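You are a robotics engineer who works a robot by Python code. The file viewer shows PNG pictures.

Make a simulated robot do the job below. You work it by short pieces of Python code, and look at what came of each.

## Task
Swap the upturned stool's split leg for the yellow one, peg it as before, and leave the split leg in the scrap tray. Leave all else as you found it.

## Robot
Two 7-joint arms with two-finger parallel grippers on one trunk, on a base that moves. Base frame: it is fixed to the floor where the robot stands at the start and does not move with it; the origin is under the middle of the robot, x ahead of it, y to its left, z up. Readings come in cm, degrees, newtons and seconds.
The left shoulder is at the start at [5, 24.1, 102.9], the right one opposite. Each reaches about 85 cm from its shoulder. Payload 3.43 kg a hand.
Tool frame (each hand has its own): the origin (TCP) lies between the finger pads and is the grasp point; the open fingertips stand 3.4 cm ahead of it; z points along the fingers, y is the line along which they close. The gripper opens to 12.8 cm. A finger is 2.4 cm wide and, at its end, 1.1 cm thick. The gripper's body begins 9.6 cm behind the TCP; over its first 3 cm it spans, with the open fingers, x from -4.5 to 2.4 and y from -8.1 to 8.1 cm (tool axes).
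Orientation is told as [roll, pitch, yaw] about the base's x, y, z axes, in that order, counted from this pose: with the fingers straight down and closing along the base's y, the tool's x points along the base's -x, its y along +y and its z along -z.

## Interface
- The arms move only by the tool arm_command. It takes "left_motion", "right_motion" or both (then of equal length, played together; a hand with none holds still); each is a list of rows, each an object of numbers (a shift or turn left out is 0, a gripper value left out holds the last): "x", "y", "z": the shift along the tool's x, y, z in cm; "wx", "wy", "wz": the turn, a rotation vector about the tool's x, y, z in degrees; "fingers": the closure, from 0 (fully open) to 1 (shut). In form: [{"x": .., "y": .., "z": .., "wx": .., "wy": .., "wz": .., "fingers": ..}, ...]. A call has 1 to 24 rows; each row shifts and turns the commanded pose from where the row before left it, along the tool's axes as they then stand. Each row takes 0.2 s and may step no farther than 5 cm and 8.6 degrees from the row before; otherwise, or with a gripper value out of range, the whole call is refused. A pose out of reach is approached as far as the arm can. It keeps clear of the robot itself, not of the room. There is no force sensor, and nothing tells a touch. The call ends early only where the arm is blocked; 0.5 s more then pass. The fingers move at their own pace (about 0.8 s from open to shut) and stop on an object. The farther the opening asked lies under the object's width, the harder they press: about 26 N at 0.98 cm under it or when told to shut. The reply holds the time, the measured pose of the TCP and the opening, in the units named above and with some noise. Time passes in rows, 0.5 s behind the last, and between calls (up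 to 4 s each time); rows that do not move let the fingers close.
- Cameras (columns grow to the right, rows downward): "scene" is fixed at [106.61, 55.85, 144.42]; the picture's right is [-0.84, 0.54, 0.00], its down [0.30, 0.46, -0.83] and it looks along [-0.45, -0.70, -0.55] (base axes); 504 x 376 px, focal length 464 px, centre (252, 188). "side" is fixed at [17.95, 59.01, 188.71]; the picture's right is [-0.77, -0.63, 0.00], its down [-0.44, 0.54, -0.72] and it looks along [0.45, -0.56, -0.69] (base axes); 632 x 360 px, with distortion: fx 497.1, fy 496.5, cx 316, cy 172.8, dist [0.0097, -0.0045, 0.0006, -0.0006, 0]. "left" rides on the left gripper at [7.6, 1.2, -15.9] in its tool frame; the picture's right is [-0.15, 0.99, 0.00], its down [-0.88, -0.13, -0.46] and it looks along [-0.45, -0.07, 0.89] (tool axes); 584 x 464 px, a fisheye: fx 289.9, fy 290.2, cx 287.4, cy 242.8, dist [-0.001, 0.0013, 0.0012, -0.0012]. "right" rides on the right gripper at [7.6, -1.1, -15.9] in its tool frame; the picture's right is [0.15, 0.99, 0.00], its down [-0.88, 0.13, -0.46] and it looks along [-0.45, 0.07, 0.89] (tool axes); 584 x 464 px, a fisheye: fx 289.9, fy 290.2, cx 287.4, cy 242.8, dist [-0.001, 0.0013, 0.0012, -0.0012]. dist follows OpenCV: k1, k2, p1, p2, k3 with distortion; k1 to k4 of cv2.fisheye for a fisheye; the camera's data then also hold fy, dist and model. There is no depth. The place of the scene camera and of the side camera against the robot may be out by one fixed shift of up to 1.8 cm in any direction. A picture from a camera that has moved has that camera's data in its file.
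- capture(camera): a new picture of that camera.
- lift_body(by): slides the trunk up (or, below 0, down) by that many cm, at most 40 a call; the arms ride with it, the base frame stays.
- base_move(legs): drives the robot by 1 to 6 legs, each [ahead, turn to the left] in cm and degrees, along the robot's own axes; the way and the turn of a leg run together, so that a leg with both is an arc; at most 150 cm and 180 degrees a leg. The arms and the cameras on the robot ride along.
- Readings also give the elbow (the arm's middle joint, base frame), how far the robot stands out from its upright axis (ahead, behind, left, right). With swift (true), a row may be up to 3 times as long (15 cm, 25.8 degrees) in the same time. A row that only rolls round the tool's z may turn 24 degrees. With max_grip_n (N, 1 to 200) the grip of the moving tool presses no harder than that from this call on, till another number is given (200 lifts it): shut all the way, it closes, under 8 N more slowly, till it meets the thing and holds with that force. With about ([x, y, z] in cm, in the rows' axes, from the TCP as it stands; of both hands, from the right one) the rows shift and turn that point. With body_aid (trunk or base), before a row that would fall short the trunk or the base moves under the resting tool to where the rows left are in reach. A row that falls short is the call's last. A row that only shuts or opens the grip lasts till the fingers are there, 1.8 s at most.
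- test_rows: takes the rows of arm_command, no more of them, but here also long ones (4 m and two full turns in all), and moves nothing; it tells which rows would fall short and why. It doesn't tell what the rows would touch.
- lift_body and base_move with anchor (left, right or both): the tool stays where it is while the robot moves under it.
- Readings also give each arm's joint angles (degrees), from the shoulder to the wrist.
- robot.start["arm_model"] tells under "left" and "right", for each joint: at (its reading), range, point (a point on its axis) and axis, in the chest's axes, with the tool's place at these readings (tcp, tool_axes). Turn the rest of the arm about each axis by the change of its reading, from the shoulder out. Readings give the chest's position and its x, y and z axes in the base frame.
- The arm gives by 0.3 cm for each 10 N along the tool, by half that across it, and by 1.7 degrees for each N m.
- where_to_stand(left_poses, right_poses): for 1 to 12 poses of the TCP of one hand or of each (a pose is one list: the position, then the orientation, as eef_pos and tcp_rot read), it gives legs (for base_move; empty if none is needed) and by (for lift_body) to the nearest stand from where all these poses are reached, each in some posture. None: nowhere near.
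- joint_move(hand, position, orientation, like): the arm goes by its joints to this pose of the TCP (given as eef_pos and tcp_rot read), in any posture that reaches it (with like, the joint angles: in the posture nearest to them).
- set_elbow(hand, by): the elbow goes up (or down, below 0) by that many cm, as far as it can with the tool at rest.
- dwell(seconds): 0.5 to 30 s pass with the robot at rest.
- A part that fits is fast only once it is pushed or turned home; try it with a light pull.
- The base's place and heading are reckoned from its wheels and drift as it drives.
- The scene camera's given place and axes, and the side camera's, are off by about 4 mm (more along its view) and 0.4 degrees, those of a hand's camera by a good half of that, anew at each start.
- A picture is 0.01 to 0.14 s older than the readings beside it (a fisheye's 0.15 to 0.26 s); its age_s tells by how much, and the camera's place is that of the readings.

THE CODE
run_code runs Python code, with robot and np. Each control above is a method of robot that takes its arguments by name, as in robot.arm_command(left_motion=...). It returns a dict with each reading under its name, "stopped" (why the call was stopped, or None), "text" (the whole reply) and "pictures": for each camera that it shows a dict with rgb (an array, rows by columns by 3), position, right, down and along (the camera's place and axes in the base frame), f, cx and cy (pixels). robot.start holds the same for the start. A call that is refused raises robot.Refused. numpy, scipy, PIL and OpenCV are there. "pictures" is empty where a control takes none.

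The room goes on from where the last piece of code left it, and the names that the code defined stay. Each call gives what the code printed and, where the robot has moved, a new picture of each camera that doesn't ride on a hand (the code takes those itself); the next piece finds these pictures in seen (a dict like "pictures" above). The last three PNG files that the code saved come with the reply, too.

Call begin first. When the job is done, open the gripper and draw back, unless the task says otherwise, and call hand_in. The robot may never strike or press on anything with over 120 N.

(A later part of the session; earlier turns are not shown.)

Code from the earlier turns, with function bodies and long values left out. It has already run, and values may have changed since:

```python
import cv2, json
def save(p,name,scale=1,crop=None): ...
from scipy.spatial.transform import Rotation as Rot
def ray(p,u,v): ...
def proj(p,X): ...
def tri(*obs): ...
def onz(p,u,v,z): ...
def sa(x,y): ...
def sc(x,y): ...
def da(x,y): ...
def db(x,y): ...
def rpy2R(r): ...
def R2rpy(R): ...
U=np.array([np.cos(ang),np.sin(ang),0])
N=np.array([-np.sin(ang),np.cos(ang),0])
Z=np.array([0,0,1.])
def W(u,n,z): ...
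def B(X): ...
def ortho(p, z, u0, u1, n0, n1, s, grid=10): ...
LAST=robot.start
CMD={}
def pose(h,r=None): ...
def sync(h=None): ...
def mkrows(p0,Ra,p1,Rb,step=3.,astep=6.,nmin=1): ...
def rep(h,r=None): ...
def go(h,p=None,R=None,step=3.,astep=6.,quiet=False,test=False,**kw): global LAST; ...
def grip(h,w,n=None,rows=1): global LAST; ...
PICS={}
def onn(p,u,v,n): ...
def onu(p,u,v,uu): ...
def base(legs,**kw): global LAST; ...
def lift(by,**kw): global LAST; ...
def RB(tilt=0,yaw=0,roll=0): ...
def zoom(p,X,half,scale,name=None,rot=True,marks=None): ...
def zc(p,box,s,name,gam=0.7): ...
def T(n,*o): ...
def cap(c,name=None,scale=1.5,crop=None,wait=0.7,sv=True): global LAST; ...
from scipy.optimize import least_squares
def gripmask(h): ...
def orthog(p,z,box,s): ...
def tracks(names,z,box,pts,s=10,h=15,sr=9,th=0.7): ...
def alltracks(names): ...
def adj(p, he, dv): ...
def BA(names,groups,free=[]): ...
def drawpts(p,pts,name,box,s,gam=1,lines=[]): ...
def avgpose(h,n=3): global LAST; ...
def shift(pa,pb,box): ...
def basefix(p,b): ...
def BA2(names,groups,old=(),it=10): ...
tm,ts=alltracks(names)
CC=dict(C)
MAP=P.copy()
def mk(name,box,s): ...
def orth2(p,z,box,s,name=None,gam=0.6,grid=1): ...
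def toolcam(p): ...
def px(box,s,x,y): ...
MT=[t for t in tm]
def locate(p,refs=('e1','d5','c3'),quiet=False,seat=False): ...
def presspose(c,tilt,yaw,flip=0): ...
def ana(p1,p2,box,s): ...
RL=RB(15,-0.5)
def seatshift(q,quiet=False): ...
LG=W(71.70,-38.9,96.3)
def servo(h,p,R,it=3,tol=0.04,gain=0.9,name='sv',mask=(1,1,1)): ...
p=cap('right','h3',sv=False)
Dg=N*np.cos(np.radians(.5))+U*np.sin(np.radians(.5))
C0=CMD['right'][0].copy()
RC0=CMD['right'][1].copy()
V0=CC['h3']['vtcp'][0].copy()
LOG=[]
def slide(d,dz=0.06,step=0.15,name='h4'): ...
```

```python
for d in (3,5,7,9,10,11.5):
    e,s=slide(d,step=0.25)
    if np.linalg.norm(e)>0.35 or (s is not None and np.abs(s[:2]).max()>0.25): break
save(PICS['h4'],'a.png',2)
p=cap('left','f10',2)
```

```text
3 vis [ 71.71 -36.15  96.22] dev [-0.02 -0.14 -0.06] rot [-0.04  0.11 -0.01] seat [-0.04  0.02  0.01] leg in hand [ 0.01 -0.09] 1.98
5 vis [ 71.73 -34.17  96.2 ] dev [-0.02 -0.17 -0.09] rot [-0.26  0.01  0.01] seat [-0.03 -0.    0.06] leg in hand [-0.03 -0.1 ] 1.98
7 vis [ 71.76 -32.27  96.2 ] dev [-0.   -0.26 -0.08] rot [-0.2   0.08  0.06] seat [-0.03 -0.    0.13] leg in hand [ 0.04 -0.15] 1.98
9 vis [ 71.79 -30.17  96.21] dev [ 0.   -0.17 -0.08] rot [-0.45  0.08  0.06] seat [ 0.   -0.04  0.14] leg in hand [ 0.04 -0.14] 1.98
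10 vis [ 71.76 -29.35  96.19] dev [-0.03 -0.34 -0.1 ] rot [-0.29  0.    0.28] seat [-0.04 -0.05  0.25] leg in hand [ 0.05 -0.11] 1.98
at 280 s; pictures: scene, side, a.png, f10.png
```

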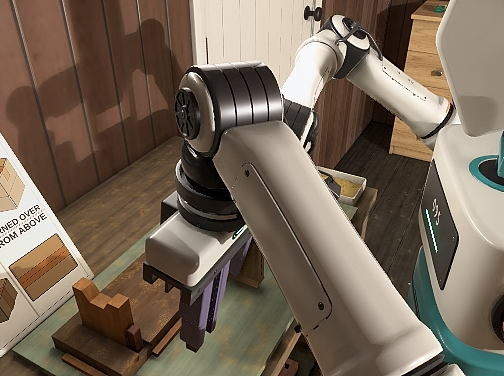

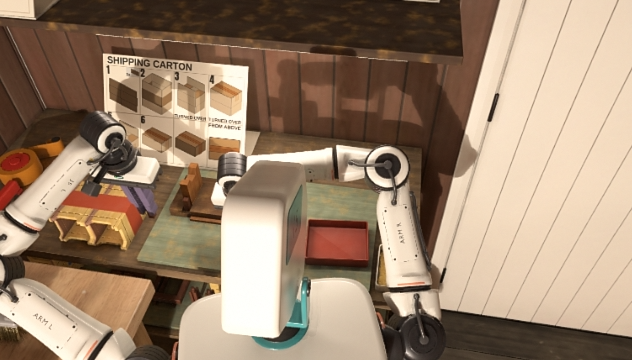

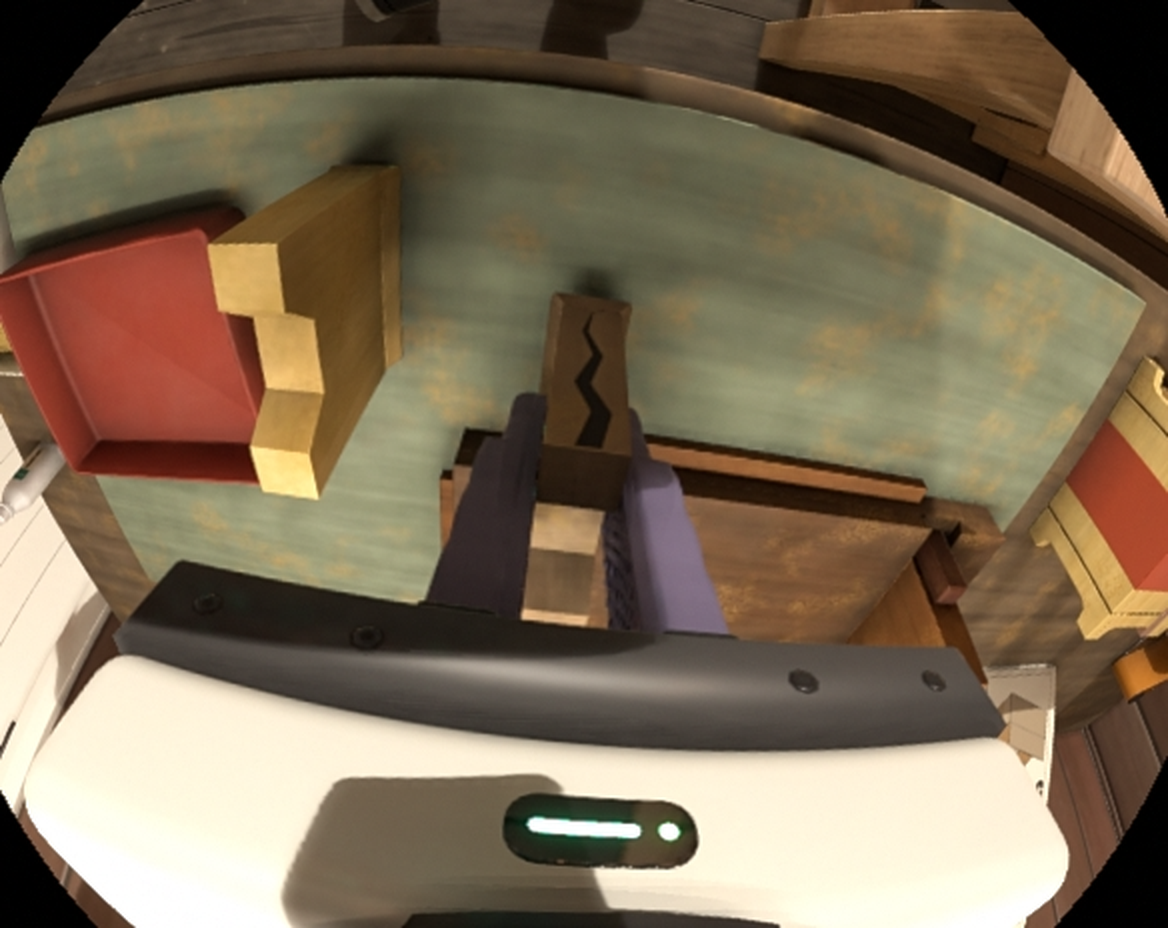

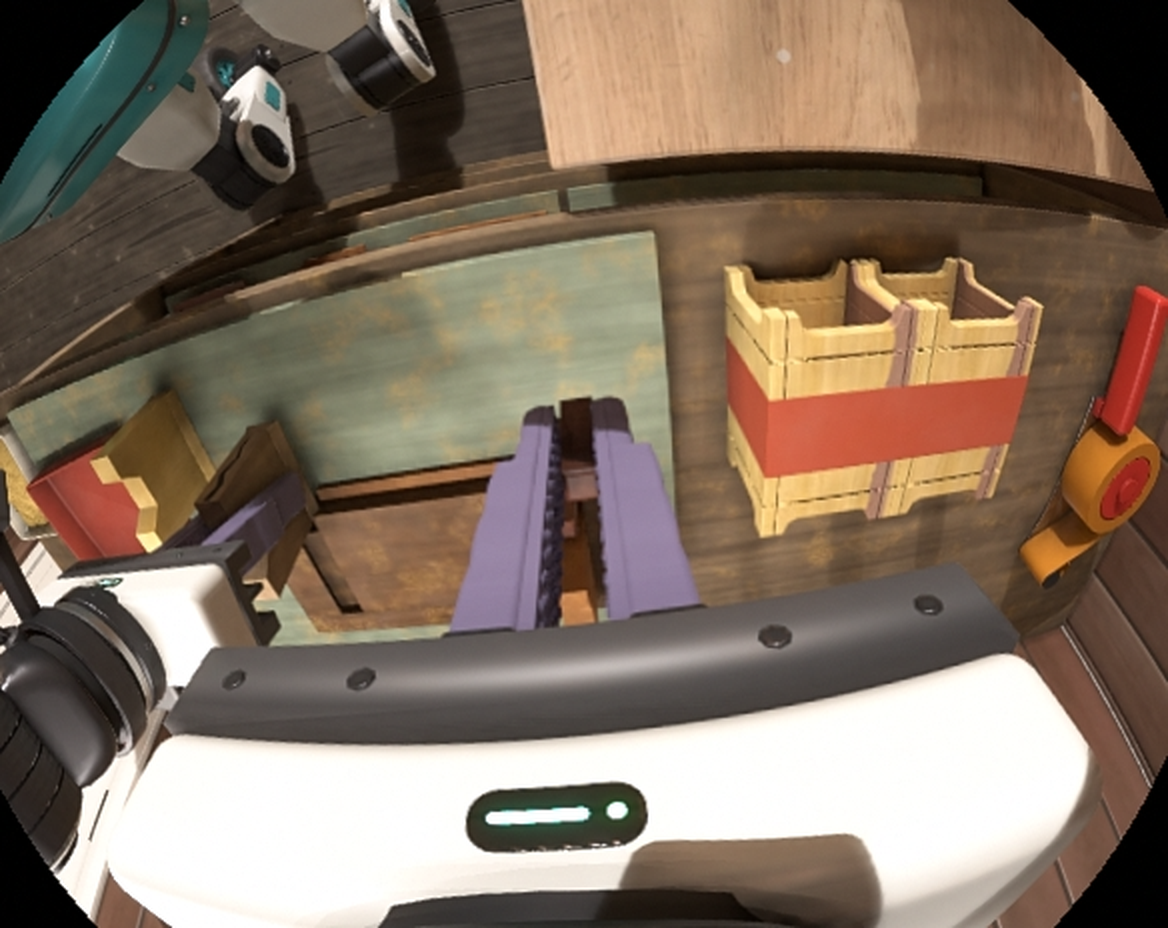

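```python
e,s=slide(10,dz=0.18)
e,s=slide(10.5,dz=0.18,step=0.1)
e,s=slide(11.0,dz=0.18,step=0.1)
e,s=slide(12,dz=0.18,step=0.25)
p=cap('left','f10',sv=False); zc(p,(60,180,220,330),6,'a.png',0.6); rep('right')
```

```text
10 vis [ 71.73 -29.29  96.19] dev [-0.06 -0.28 -0.22] rot [-0.02 -0.25  0.5 ] seat [-0.02  0.03 -0.06] leg in hand [ 0.06 -0.09] 1.98
10.5 vis [ 71.67 -28.8   96.21] dev [-0.12 -0.3  -0.2 ] rot [-0.2   0.08  0.14] seat [-0.02 -0.02  0.11] leg in hand [ 0.02 -0.12] 1.98
11.0 vis [ 71.76 -28.16  96.31] dev [-0.04 -0.15 -0.1 ] rot [-0.26  0.13  0.07] seat [ 0.01  0.02 -0.07] leg in hand [ 0.05 -0.12] 1.98
12 vis [ 71.75 -27.3   96.23] dev [-0.06 -0.29 -0.18] rot [-0.17  0.01  0.19] seat [-0.05 -0.03  0.29] leg in hand [ 0.   -0.11] 1.98
right B [ 71.6  -27.16  96.26] err [-0.07 -0.28 -0.28] rot err [-0.3  0.2 -0. ] w 1.98 J [126.2, 2.4, -98.3, 91.1, -68.5, 87.6, -76.1] elb [ 42. -26. 121.] stop None
at 288 s; pictures: scene, side, a.png
```

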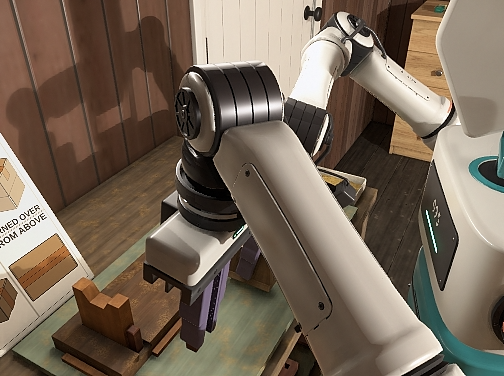

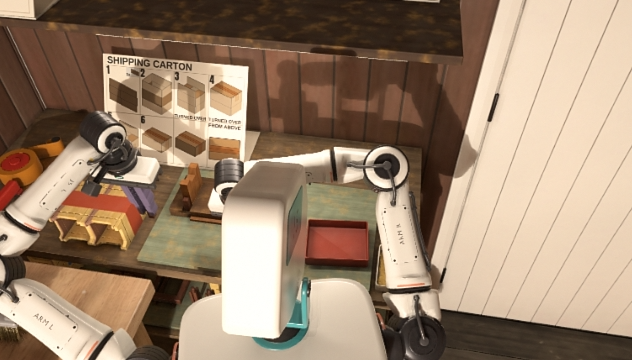

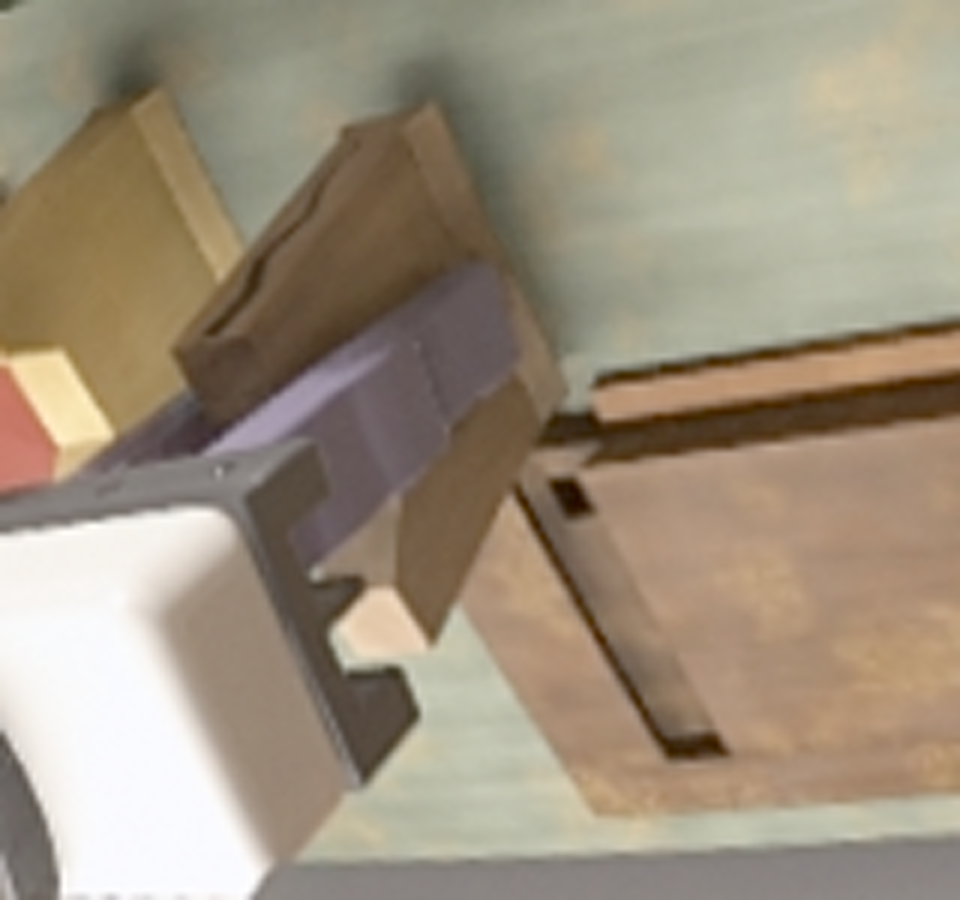

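```python
h0=CC['h0']
cs=[onz(h0,x/2,y/2,92.6) for x,y in[(84,88),(305,10),(335,242),(127,272)]]
print([B(c) for c in cs], B(np.mean(cs,0)))
TC=np.mean(cs,0)
go('right',W(71.8,-27,106),step=1.2)
go('right',TC*[1,1,0]+0.5*N+106*Z,RB(15,0),step=2)
go('right',TC*[1,1,0]+0.5*N+97*Z,step=1.2)
p=cap('right','h5',2)
```

```text
[array([ 44.19, -25.44,  92.6 ]), array([ 58.12, -23.74,  92.6 ]), array([ 59.55, -35.06,  92.6 ]), array([ 45.44, -36.66,  92.6 ])] [ 51.83 -30.22  92.6 ]
right B [ 71.96 -27.09 105.73] err [ 0.16 -0.09 -0.27] rot err [-0.3  0.2 -0. ] w 1.98 J [132.1, 0.8, -91.9, 78.3, -63.5, 98.8, -84.0] elb [ 42. -24. 124.] stop None
right B [ 51.99 -29.93 105.89] err [ 0.17 -0.21 -0.11] rot err [-0.1 -0.3  0.2] w 1.98 J [135.0, 38.0, -91.0, 110.3, -62.3, 102.4, -88.4] elb [ 23. -25. 121.] stop None
right B [ 51.89 -29.95  96.76] err [ 0.07 -0.23 -0.24] rot err [-0.1 -0.2  0.2] w 1.98 J [128.6, 40.8, -96.9, 122.6, -70.6, 92.5, -82.0] elb [ 22. -26. 118.] stop None
at 296 s; pictures: scene, side, h5.png
```

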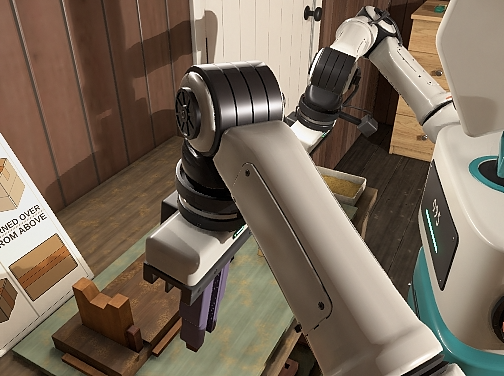

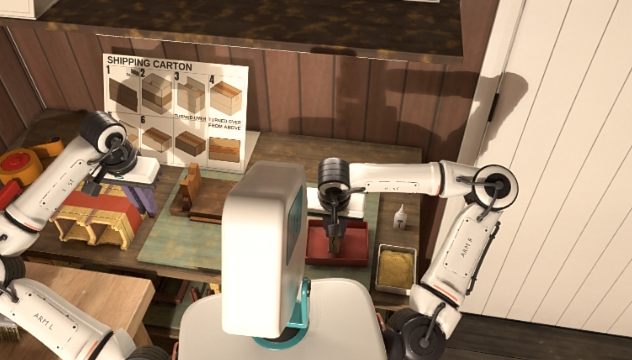

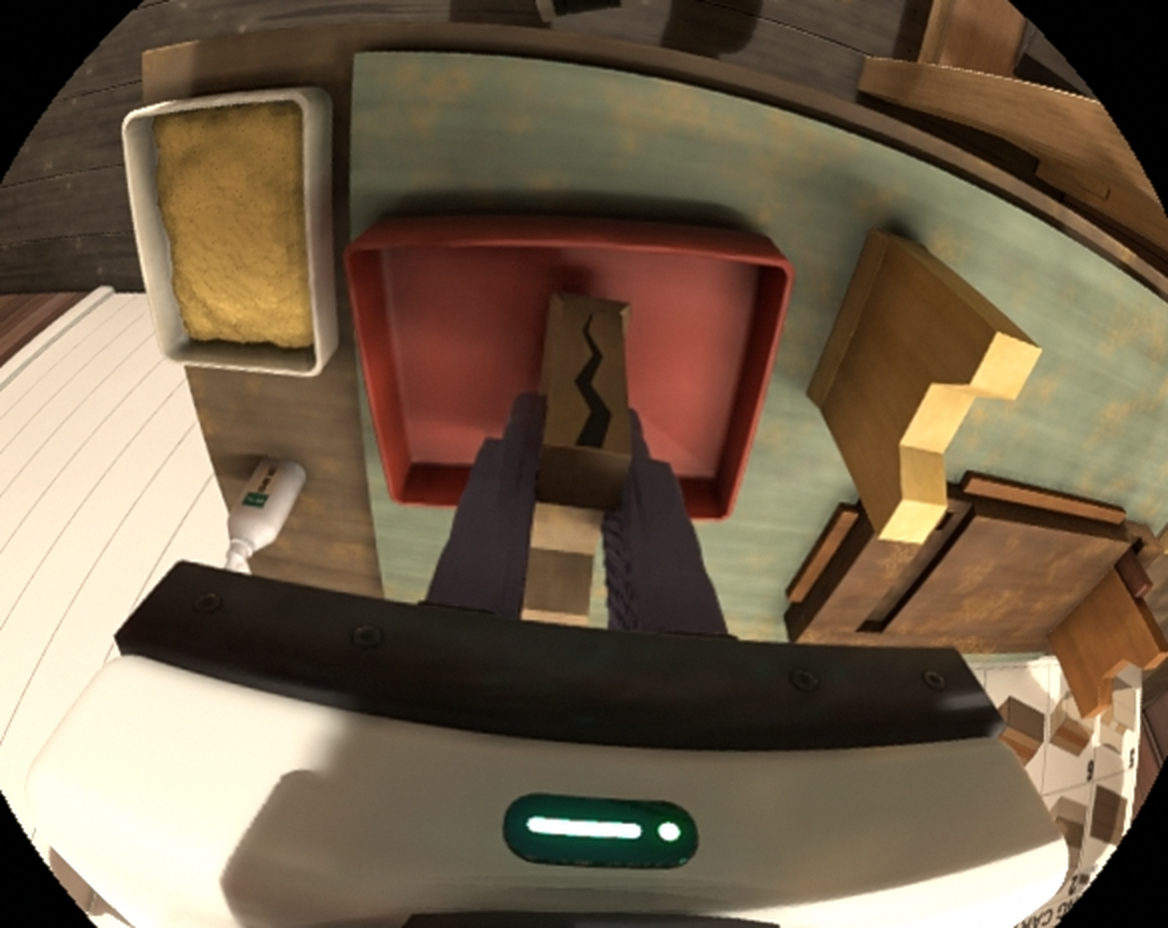

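```python
XY=CMD['right'][0]*[1,1,0]
for z in (95.8,95.5,95.3,95.1,94.9,94.7,94.5):
    go('right',XY+z*Z,step=0.3,quiet=True); p=cap('right','h6',sv=False); q=locate(p,quiet=True)
    vz=q['vtcp'][0][2] if 'vtcp' in q else pose('right')[0][2]
    print(z,round(vz,2),pose('right')[0][2],shift(PICS['h3'],p,(275,160,305,235)))
    if vz-z>0.08: break
```

```text
95.8 95.71 95.61 [-0.06  0.11]
95.5 95.24 95.33 [-0.09  0.16]
95.3 95.13 95.08 [-0.06  0.23]
95.1 94.96 94.99 [-0.07  0.25]
94.9 94.97 94.99 [-0.06  0.25]
94.7 94.97 94.98 [-0.09  0.28]
at 304 s; pictures: scene, side
```

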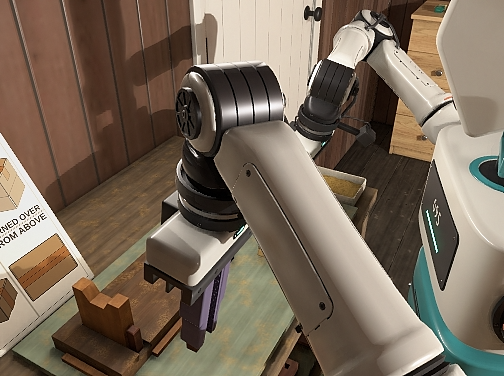

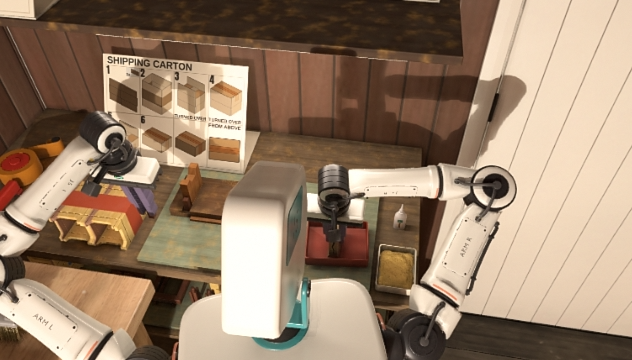

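```python
go('right',XY+95.1*Z,quiet=True)
grip('right',3.0,rows=2); grip('right',4.8,rows=2)
go('right',XY+105*Z,step=1.2)
cap('right','h7',1.5)
go('right',W(71.7,-33,105),RL,step=2.5,quiet=True)
grip('right',9,rows=2)
go('right',W(71.7,-39,97.5),RB(25,-0.5),step=1.5,quiet=True)
p=cap('right','h8',sv=False); CC['h8']=locate(p); seatshift(CC['h8'])
zc(p,(235,100,345,250),7,'a.png',0.55)
go('right',W(71.7,-42.5,97.5),RB(3,-0.5),step=1.5,quiet=True)
p=cap('right','h9',sv=False); CC['h9']=locate(p); seatshift(CC['h9'])
orth2(CC['h9'],91.0,(68,76,-46,-31),70,'b.png',gam=0.5);
```

```text
right B [ 51.89 -30.03  94.91] err [ 0.07 -0.31 -0.19] rot err [ 0.  -0.2  0.2] w 2.96 J [126.5, 41.1, -97.9, 124.5, -73.1, 90.9, -80.7] elb [ 22. -27. 117.] stop None
right B [ 51.82 -30.04  94.76] err [-0.01 -0.31 -0.34] rot err [-0.1  0.   0. ] w 4.77 J [126.5, 41.1, -97.9, 124.6, -73.3, 90.9, -80.6] elb [ 22. -27. 117.] stop None
right B [ 51.81 -29.81 104.67] err [-0.02 -0.09 -0.33] rot err [-0.1 -0.1  0. ] w 4.77 J [135.4, 38.3, -92.6, 112.1, -62.4, 100.6, -87.8] elb [ 22. -25. 121.] stop None
right B [ 71.78 -33.23 104.72] err [ 0.08 -0.23 -0.28] rot err [-0.3  0.2  0. ] w 9.0 J [128.0, 1.4, -94.8, 71.1, -68.1, 98.5, -92.7] elb [ 42. -25. 121.] stop None
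n 37 med 0.12 visTCP [ 71.81 -39.2   97.31] vs read [-0.05 -0.1   0.06] vs cmd [ 0.11 -0.2  -0.19] rot vs cmd [-0.11  0.08  0.07]
seat shift at mouth du,dn,dyaw [-0.016  0.03   0.036] n 34 med 0.014
n 47 med 0.11 visTCP [ 71.87 -42.77  97.2 ] vs read [-0.   -0.08 -0.08] vs cmd [ 0.17 -0.27 -0.3 ] rot vs cmd [-0.11  0.11  0.15]
seat shift at mouth du,dn,dyaw [-0.042  0.052  0.073] n 34 med 0.007
at 317 s; pictures: scene, side, h7.png, a.png, b.png
```

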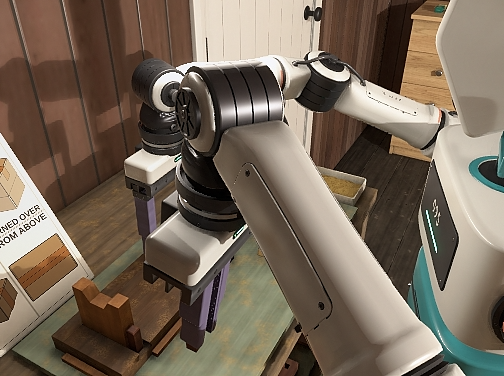

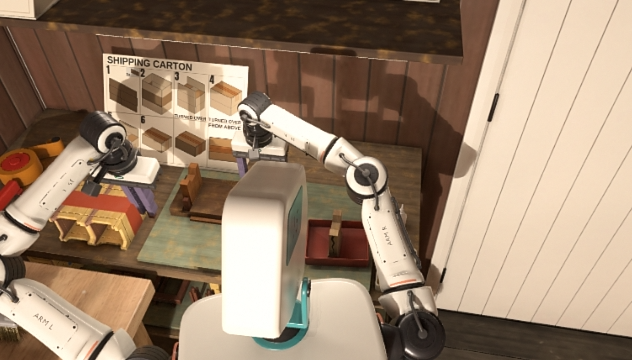

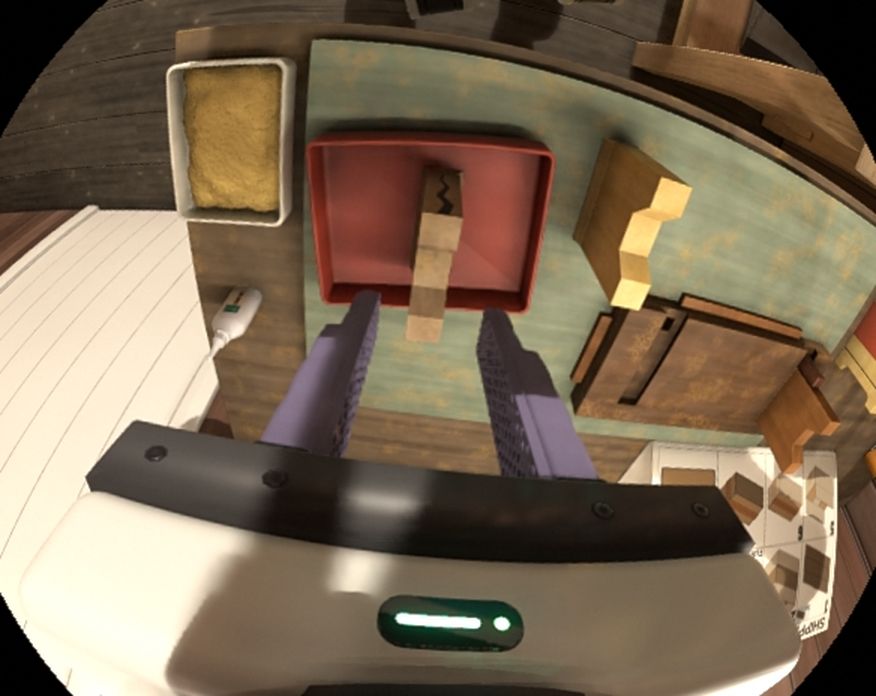

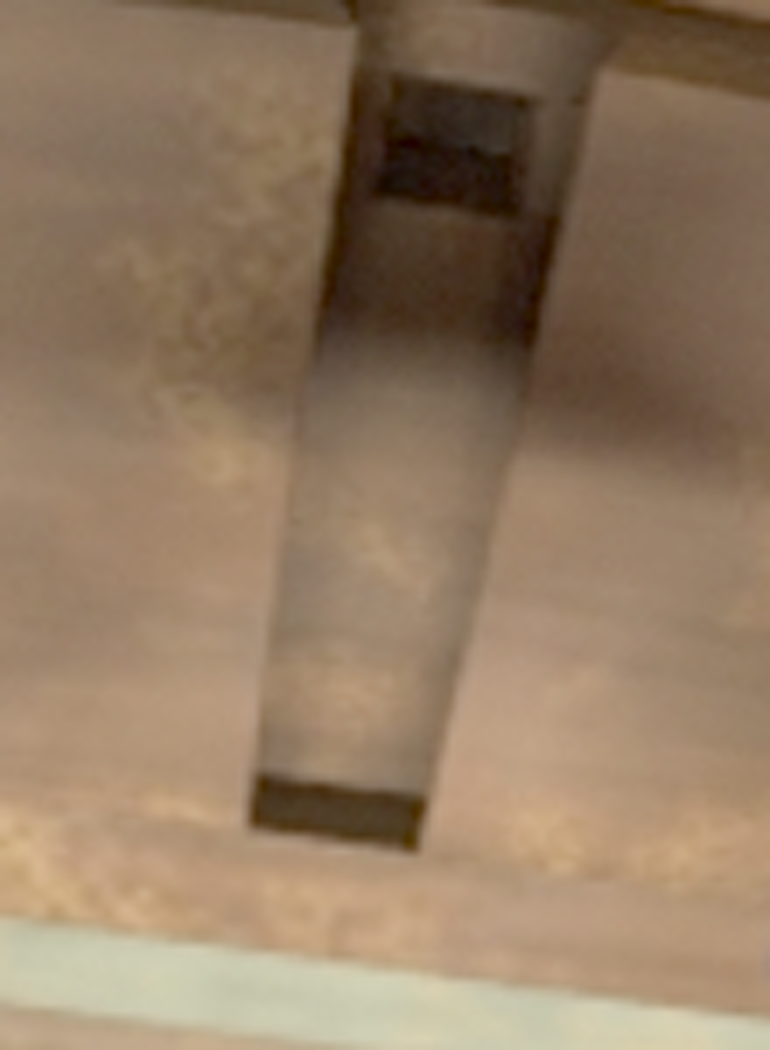

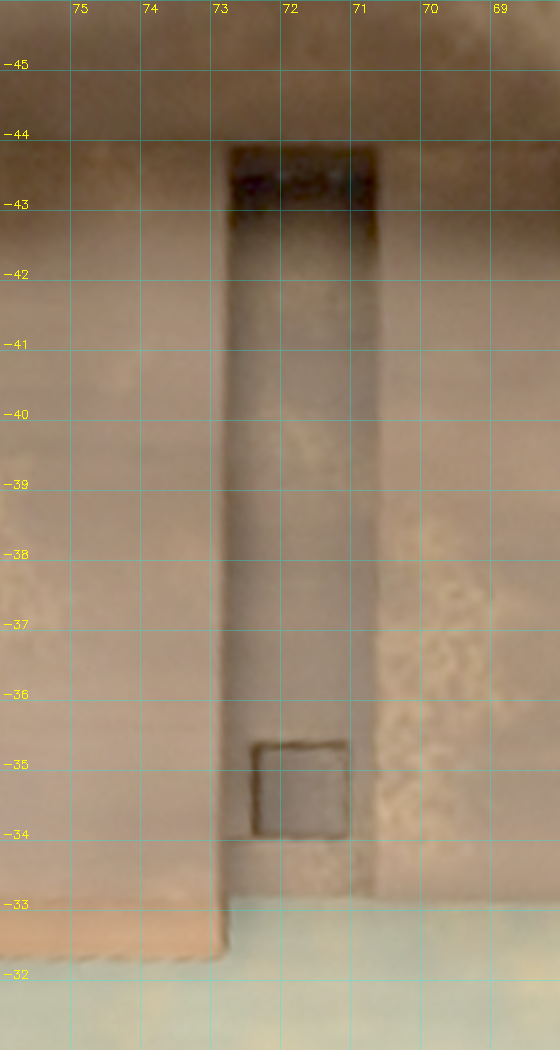

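```python
go('right',W(71.7,-36,105),RL,step=2,quiet=True)
grip('right',4.5,rows=2)
go('right',W(63.1,-24.5,102.5),RL,step=2,quiet=True)
p=cap('right','k0',sv=False); CC['k0']=locate(p)
A=orth2(CC['k0'],97.79,(60,66.5,-32,-20),70,gam=1); A2=orth2(CC['h7'] if 'h7' in CC else locate(PICS['h7']),97.79,(60,66.5,-32,-20),70,gam=1); A3=orth2(CC['f9'],97.79,(60,66.5,-32,-20),70,gam=1)
save(np.hstack([A,A2,A3]),'a.png')
```

```text
right B [ 71.75 -36.2  104.68] err [ 0.05 -0.2  -0.32] rot err [-0.1  0.   0.2] w 4.51 J [126.4, 1.3, -96.1, 66.2, -69.7, 98.3, -97.6] elb [ 43. -26. 121.] stop None
n 57 med 0.07 visTCP [ 63.23 -24.85 102.27] vs read [-0.12 -0.17 -0.  ] vs cmd [ 0.13 -0.35 -0.23] rot vs cmd [-0.16  0.06  0.17]
n 56 med 0.07 visTCP [ 51.97 -29.98 104.62] vs read [-0.02 -0.13  0.05] vs cmd [ 0.14 -0.25 -0.38] rot vs cmd [-0.11 -0.08  0.17]
at 323 s; pictures: scene, side, a.png
```

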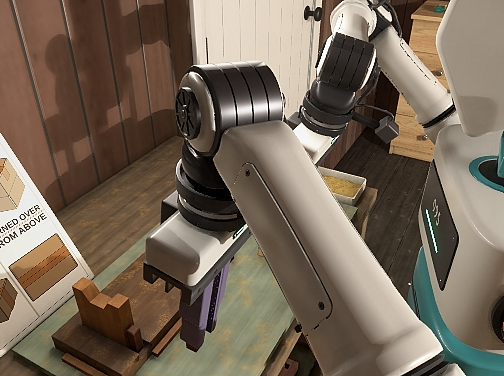

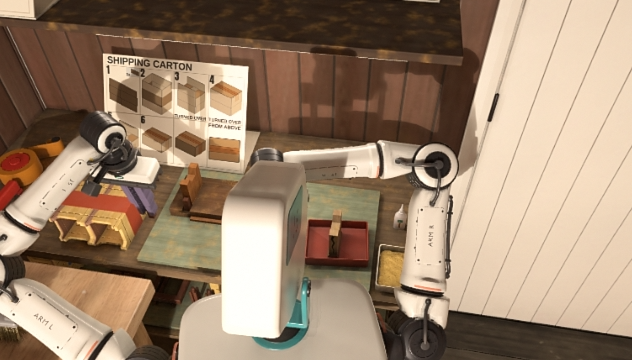

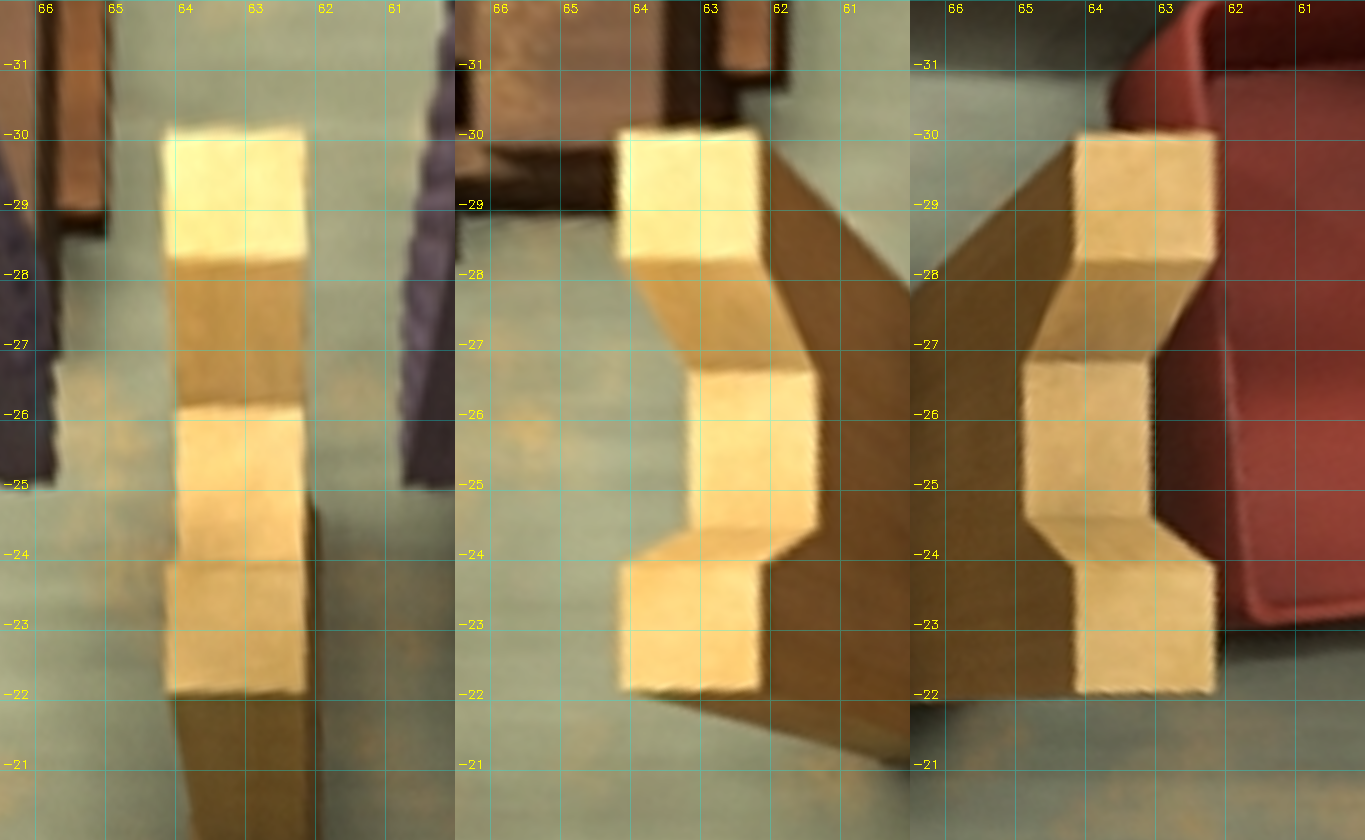

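```python
RY=RB(15,0.15); YG=W(63.15,-25.66,94.63)
go('right',YG+W(-0.1,0.3,4),RY,step=1.5,quiet=True)
go('right',YG+W(-0.1,0.3,0.25),RY,step=0.8,quiet=True)
q=servo('right',YG,RY,name='k1')
grip('right',0,n=7,rows=8)
grip('right',0,n=200,rows=2)
p=cap('right','k2',sv=False); CC['k2']=locate(p)
print('leg shift',shift(PICS['k1'],p,(268,140,320,240)))
save(np.hstack([zc(p,(240,120,340,320),5,None,0.6),zc(LOG[-1][1],(240,120,340,320),5,None,0.6)]),'a.png')
```

```text
servo [ 63.13 -25.69  94.73] err [-0.02 -0.03  0.1 ] rot [-0.15  0.2   0.07]
 servo [ 63.14 -25.69  94.65] err [-0.01 -0.03  0.02] rot [-0.12  0.23  0.04]
 servo [ 63.05 -25.61  94.66] err [-0.1   0.05  0.03] rot [ 0.12 -0.21  0.01]
 servo [ 63.2  -25.66  94.63] err [ 0.05 -0.    0.  ] rot [ 0.1  -0.23  0.07]
right B [ 63.31 -25.63  94.42] err [ 0.14 -0.28 -0.32] rot err [-0.3  0.2  0. ] w 1.99 J [127.3, 16.8, -97.8, 112.5, -69.8, 85.7, -69.9] elb [ 35. -27. 121.] stop None
right B [ 63.31 -25.63  94.42] err [ 0.14 -0.28 -0.32] rot err [-0.3  0.2  0. ] w 1.96 J [127.3, 16.8, -97.8, 112.5, -69.8, 85.7, -69.9] elb [ 35. -27. 121.] stop None
n 33 med 0.08 visTCP [ 63.22 -25.65  94.61] vs read [-0.09 -0.02  0.19] vs cmd [ 0.05 -0.31 -0.13] rot vs cmd [-0.39  0.34  0.12]
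leg shift [0.   1.27]
at 334 s; pictures: scene, side, a.png
```

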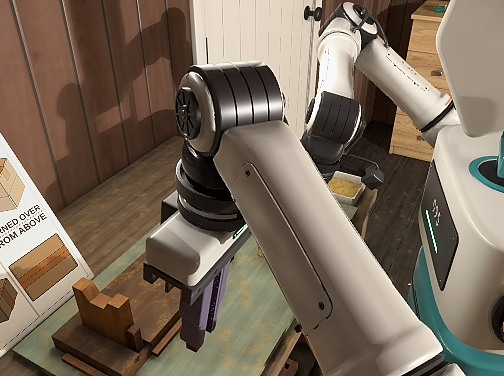

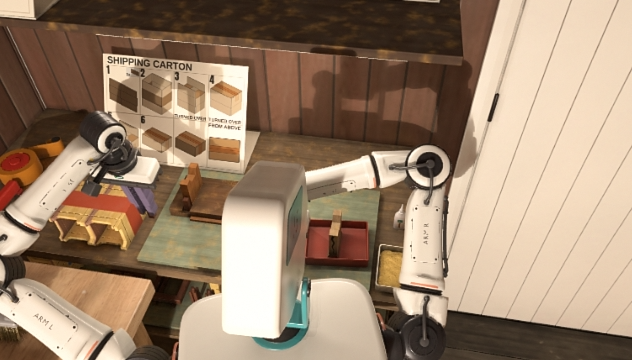

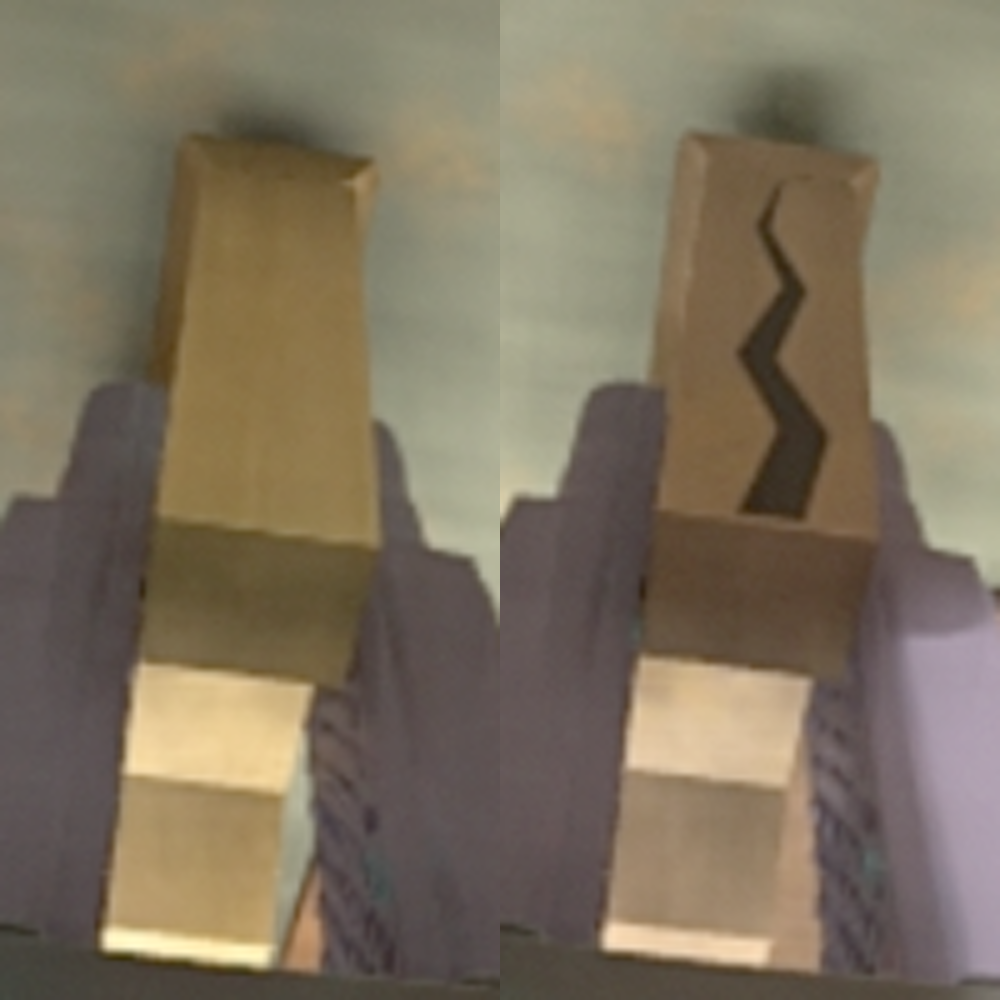

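```python
pt3,Rt3=CC['h3']['vtcp']
LEAD=Rt3.T@(W(71.665,-43.48,91.0)-pt3); TAIL=Rt3.T@(W(71.735,-35.48,91.0)-pt3)
ptk,Rtk=CC['k2']['vtcp']
print('yellow lead/tail by old model',B(ptk+Rtk@LEAD),B(ptk+Rtk@TAIL))
def gu(n): return 71.74+0.0082*(n+33.25)
def state(name='m'):
    p=cap('right',name,sv=False); q=locate(p,quiet=True); CC[name]=q; s=seatshift(q,True); pt,Rt=q['vtcp']
    a_=B(pt+Rt@LEAD); b_=B(pt+Rt@TAIL)
    print('lead n %.2f du %.2f dz %.2f | tail du %.2f dz %.2f | vs cmd'%(a_[1],a_[0]-gu(a_[1]),a_[2]-91,b_[0]-gu(b_[1]),b_[2]-91),B(pt-CMD['right'][0]),'rot',B(Rot.from_matrix(Rt@RL.T).as_rotvec(degrees=True)),'seat',None if s is None else s.round(2),'inhand',shift(PICS['k2'],p,(268,215,312,285)))
    return a_,b_,q,s
go('right',CMD['right'][0]+2.2*Z,step=0.6,quiet=True)
go('right',W(71.7,-25.6,96.8),RC0,step=1.2,quiet=True)
go('right',W(71.68,-27.0,96.5),step=0.3,quiet=True)
a_,b_,q,s=state()
for i in range(3):
    er=Rot.from_matrix(RL@q['vtcp'][1].T).as_rotvec(degrees=True)
    go('right',CMD['right'][0]+W(0.8*(gu(a_[1])-a_[0]),-0.33,0.8*(91.07-a_[2])),Rot.from_rotvec(0.4*er,degrees=True).as_matrix()@CMD['right'][1],step=0.12,quiet=True)
    a_,b_,q,s=state()
p=cap('left','f11',sv=False); zc(p,(70,190,200,320),7,'a.png',0.6);
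```

```text
yellow lead/tail by old model [ 63.24 -30.14  89.38] [ 63.21 -22.14  89.38]
lead n -31.82 du 0.06 dz 0.01 | tail du 0.02 dz 0.05 | vs cmd [ 0.11 -0.38 -0.24] rot [ 0.1  -0.26  0.16] seat [-0.03 -0.02  0.14] inhand [-0.27  0.02]
lead n -32.10 du 0.03 dz 0.10 | tail du -0.01 dz 0.10 | vs cmd [ 0.16 -0.29 -0.23] rot [-0.18  0.17  0.19] seat [-0.06 -0.11  0.55] inhand [-0.21  0.06]
lead n -32.48 du -0.02 dz 0.07 | tail du -0.04 dz 0.07 | vs cmd [ 0.15 -0.34 -0.23] rot [-0.18  0.23  0.13] seat [-0.01 -0.02  0.14] inhand [-0.2   0.07]
lead n -32.78 du 0.05 dz 0.03 | tail du 0.03 dz 0.03 | vs cmd [ 0.2  -0.31 -0.27] rot [-0.21  0.22  0.11] seat [-0.01  0.    0.05] inhand [-0.26  0.1 ]
at 345 s; pictures: scene, side, a.png
```

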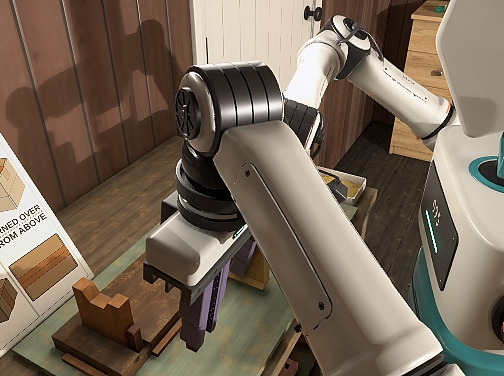

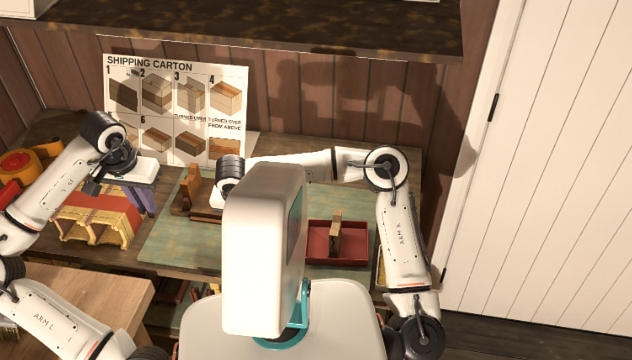

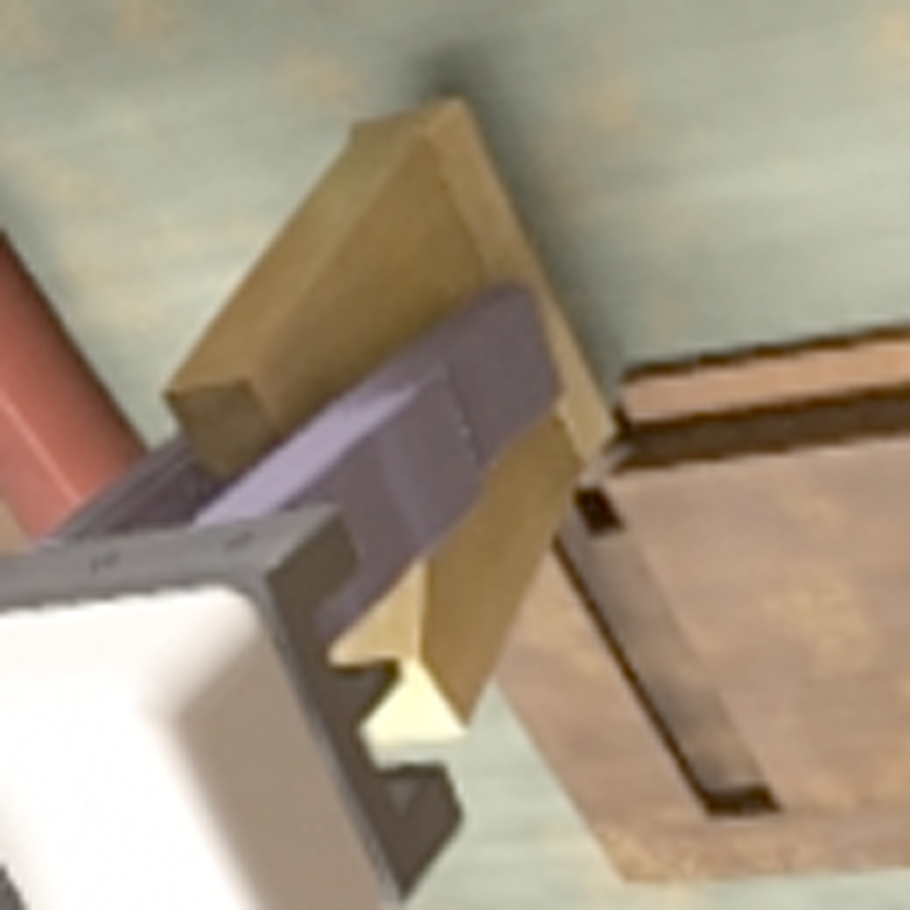

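```python
def feed(d,zt=91.07,g=0.6,step=0.1):
    global a_,b_,q,s
    n0=a_[1]
    go('right',CMD['right'][0]-d*Dg+W(np.clip(g*(gu(a_[1])-a_[0]),-.06,.06),0,np.clip(g*(zt-a_[2]),-.06,.06)),step=step,quiet=True)
    a_,b_,q,s=state()
    return (q['vtcp'][0]-CMD['right'][0])@N
for d in (0.25,0.3,0.3,0.4):
    lag=feed(d)
    if lag>-0.08: print('stall?'); break
p=cap('left','f11',sv=False); zc(p,(70,190,200,320),7,'a.png',0.6);
```

```text
lead n -33.01 du 0.04 dz 0.07 | tail du 0.02 dz 0.07 | vs cmd [ 0.22 -0.3  -0.25] rot [-0.2   0.21  0.09] seat [-0.03  0.    0.01] inhand [-0.25  0.14]
lead n -33.30 du -0.07 dz 0.09 | tail du -0.09 dz 0.12 | vs cmd [ 0.14 -0.3  -0.22] rot [-0.03  0.2   0.07] seat [-0.01 -0.01  0.04] inhand [-0.3   0.21]
lead n -33.39 du -0.05 dz 0.07 | tail du -0.05 dz 0.14 | vs cmd [ 0.11 -0.12 -0.2 ] rot [0.28 0.06 0.04] seat [-0.05 -0.11  0.34] inhand [-0.29  0.25]
lead n -33.54 du -0.02 dz 0.15 | tail du -0.02 dz 0.25 | vs cmd [ 0.11  0.1  -0.1 ] rot [ 0.55  0.06 -0.04] seat [-0.06 -0.1   0.31] inhand [-0.44  0.48]
stall?
at 353 s; pictures: scene, side, a.png
```

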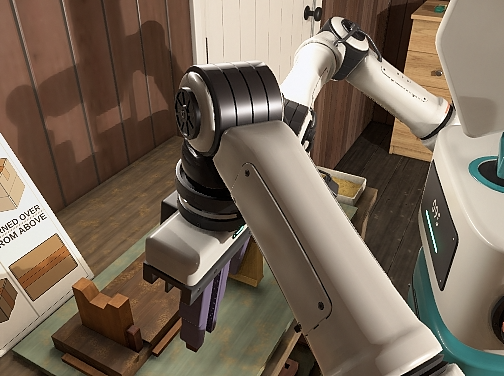

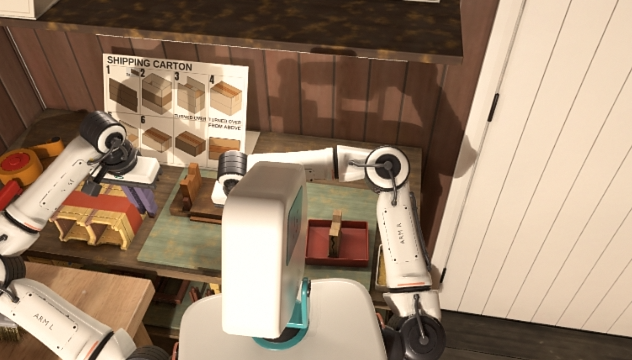

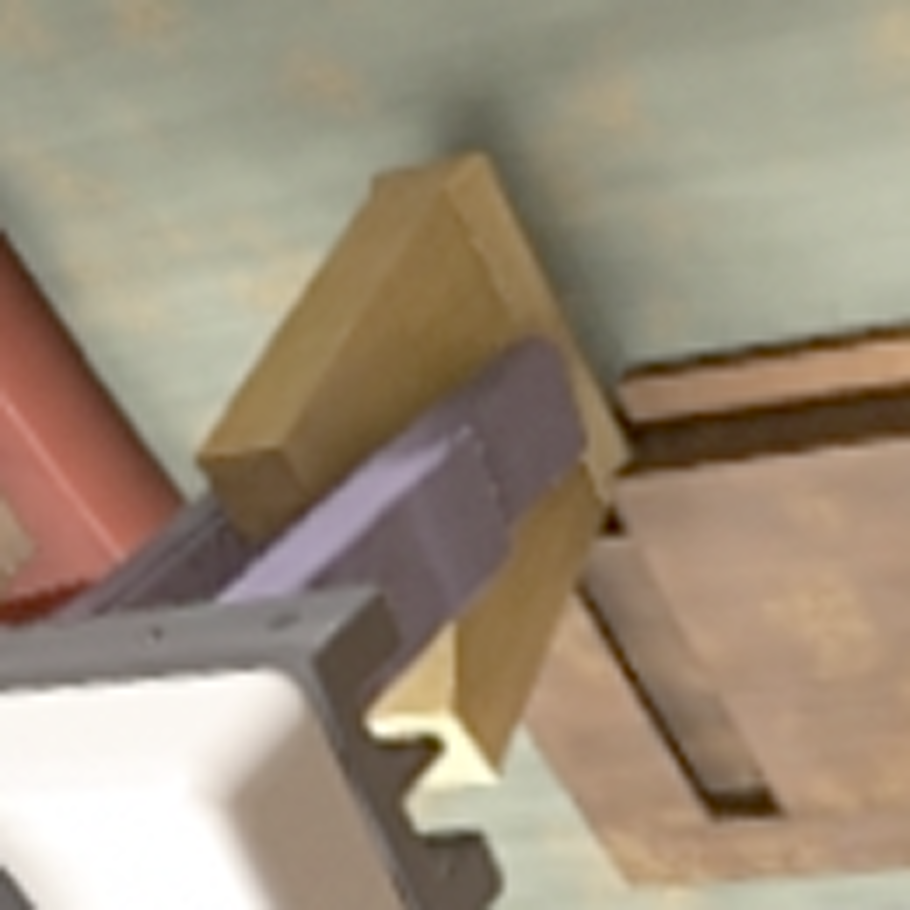

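```python
go('right',CMD['right'][0]+0.75*Dg,step=0.15,quiet=True)
a_,b_,q,s=state()
for d,qq in LOG:
    pt,Rt=qq['vtcp']; x=B(pt+Rt@LEAD); y=B(pt+Rt@TAIL); print(d,'lead n %.2f du %.2f dz %.2f tail du %.2f dz %.2f'%(x[1],x[0]-gu(x[1]),x[2]-91,y[0]-gu(y[1]),y[2]-91))
save(np.hstack([zc(PICS['m'],(240,120,340,320),5,None,0.6),zc(PICS['k2'],(240,120,340,320),5,None,0.6),zc(LOG[-1][1],(240,120,340,320),5,None,0.6)]),'a.png')
print('bottom',shift(PICS['k2'],PICS['m'],(276,149,314,170)),'top',shift(PICS['k2'],PICS['m'],(268,245,305,312)))
print('vs old: bottom',shift(LOG[-1][1],PICS['m'],(272,142,320,152)),'top',shift(LOG[-1][1],PICS['m'],(262,245,303,312)))
```

```text
lead n -33.26 du 0.06 dz 0.03 | tail du 0.04 dz 0.04 | vs cmd [ 0.18 -0.3  -0.27] rot [-0.14 -0.02  0.04] seat [-0.07 -0.11  0.37] inhand [-0.38  0.37]
0.3 lead n -43.23 du 0.03 dz 0.04 tail du 0.03 dz 0.05
0.7 lead n -42.91 du 0.04 dz 0.07 tail du 0.03 dz 0.06
1.5 lead n -42.10 du 0.02 dz 0.04 tail du 0.02 dz 0.03
3 lead n -40.61 du 0.00 dz -0.01 tail du -0.01 dz 0.01
5 lead n -38.65 du 0.01 dz -0.02 tail du 0.01 dz -0.03
7 lead n -36.74 du 0.03 dz -0.02 tail du 0.01 dz -0.02
9 lead n -34.67 du 0.04 dz 0.00 tail du 0.03 dz -0.03
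10 lead n -33.83 du 0.02 dz -0.03 tail du -0.02 dz -0.04
10 lead n -33.75 du 0.03 dz -0.05 tail du -0.04 dz -0.03
10.5 lead n -33.28 du -0.08 dz -0.02 tail du -0.11 dz -0.02
11.0 lead n -32.64 du -0.02 dz 0.08 tail du -0.03 dz 0.08
12 lead n -31.77 du -0.00 dz 0.00 tail du -0.04 dz 0.01
bottom None top [-0.29 -0.07]
vs old: bottom [ 0.83 -2.68] top [-0.3   0.51]
at 355 s; pictures: scene, side, a.png
```

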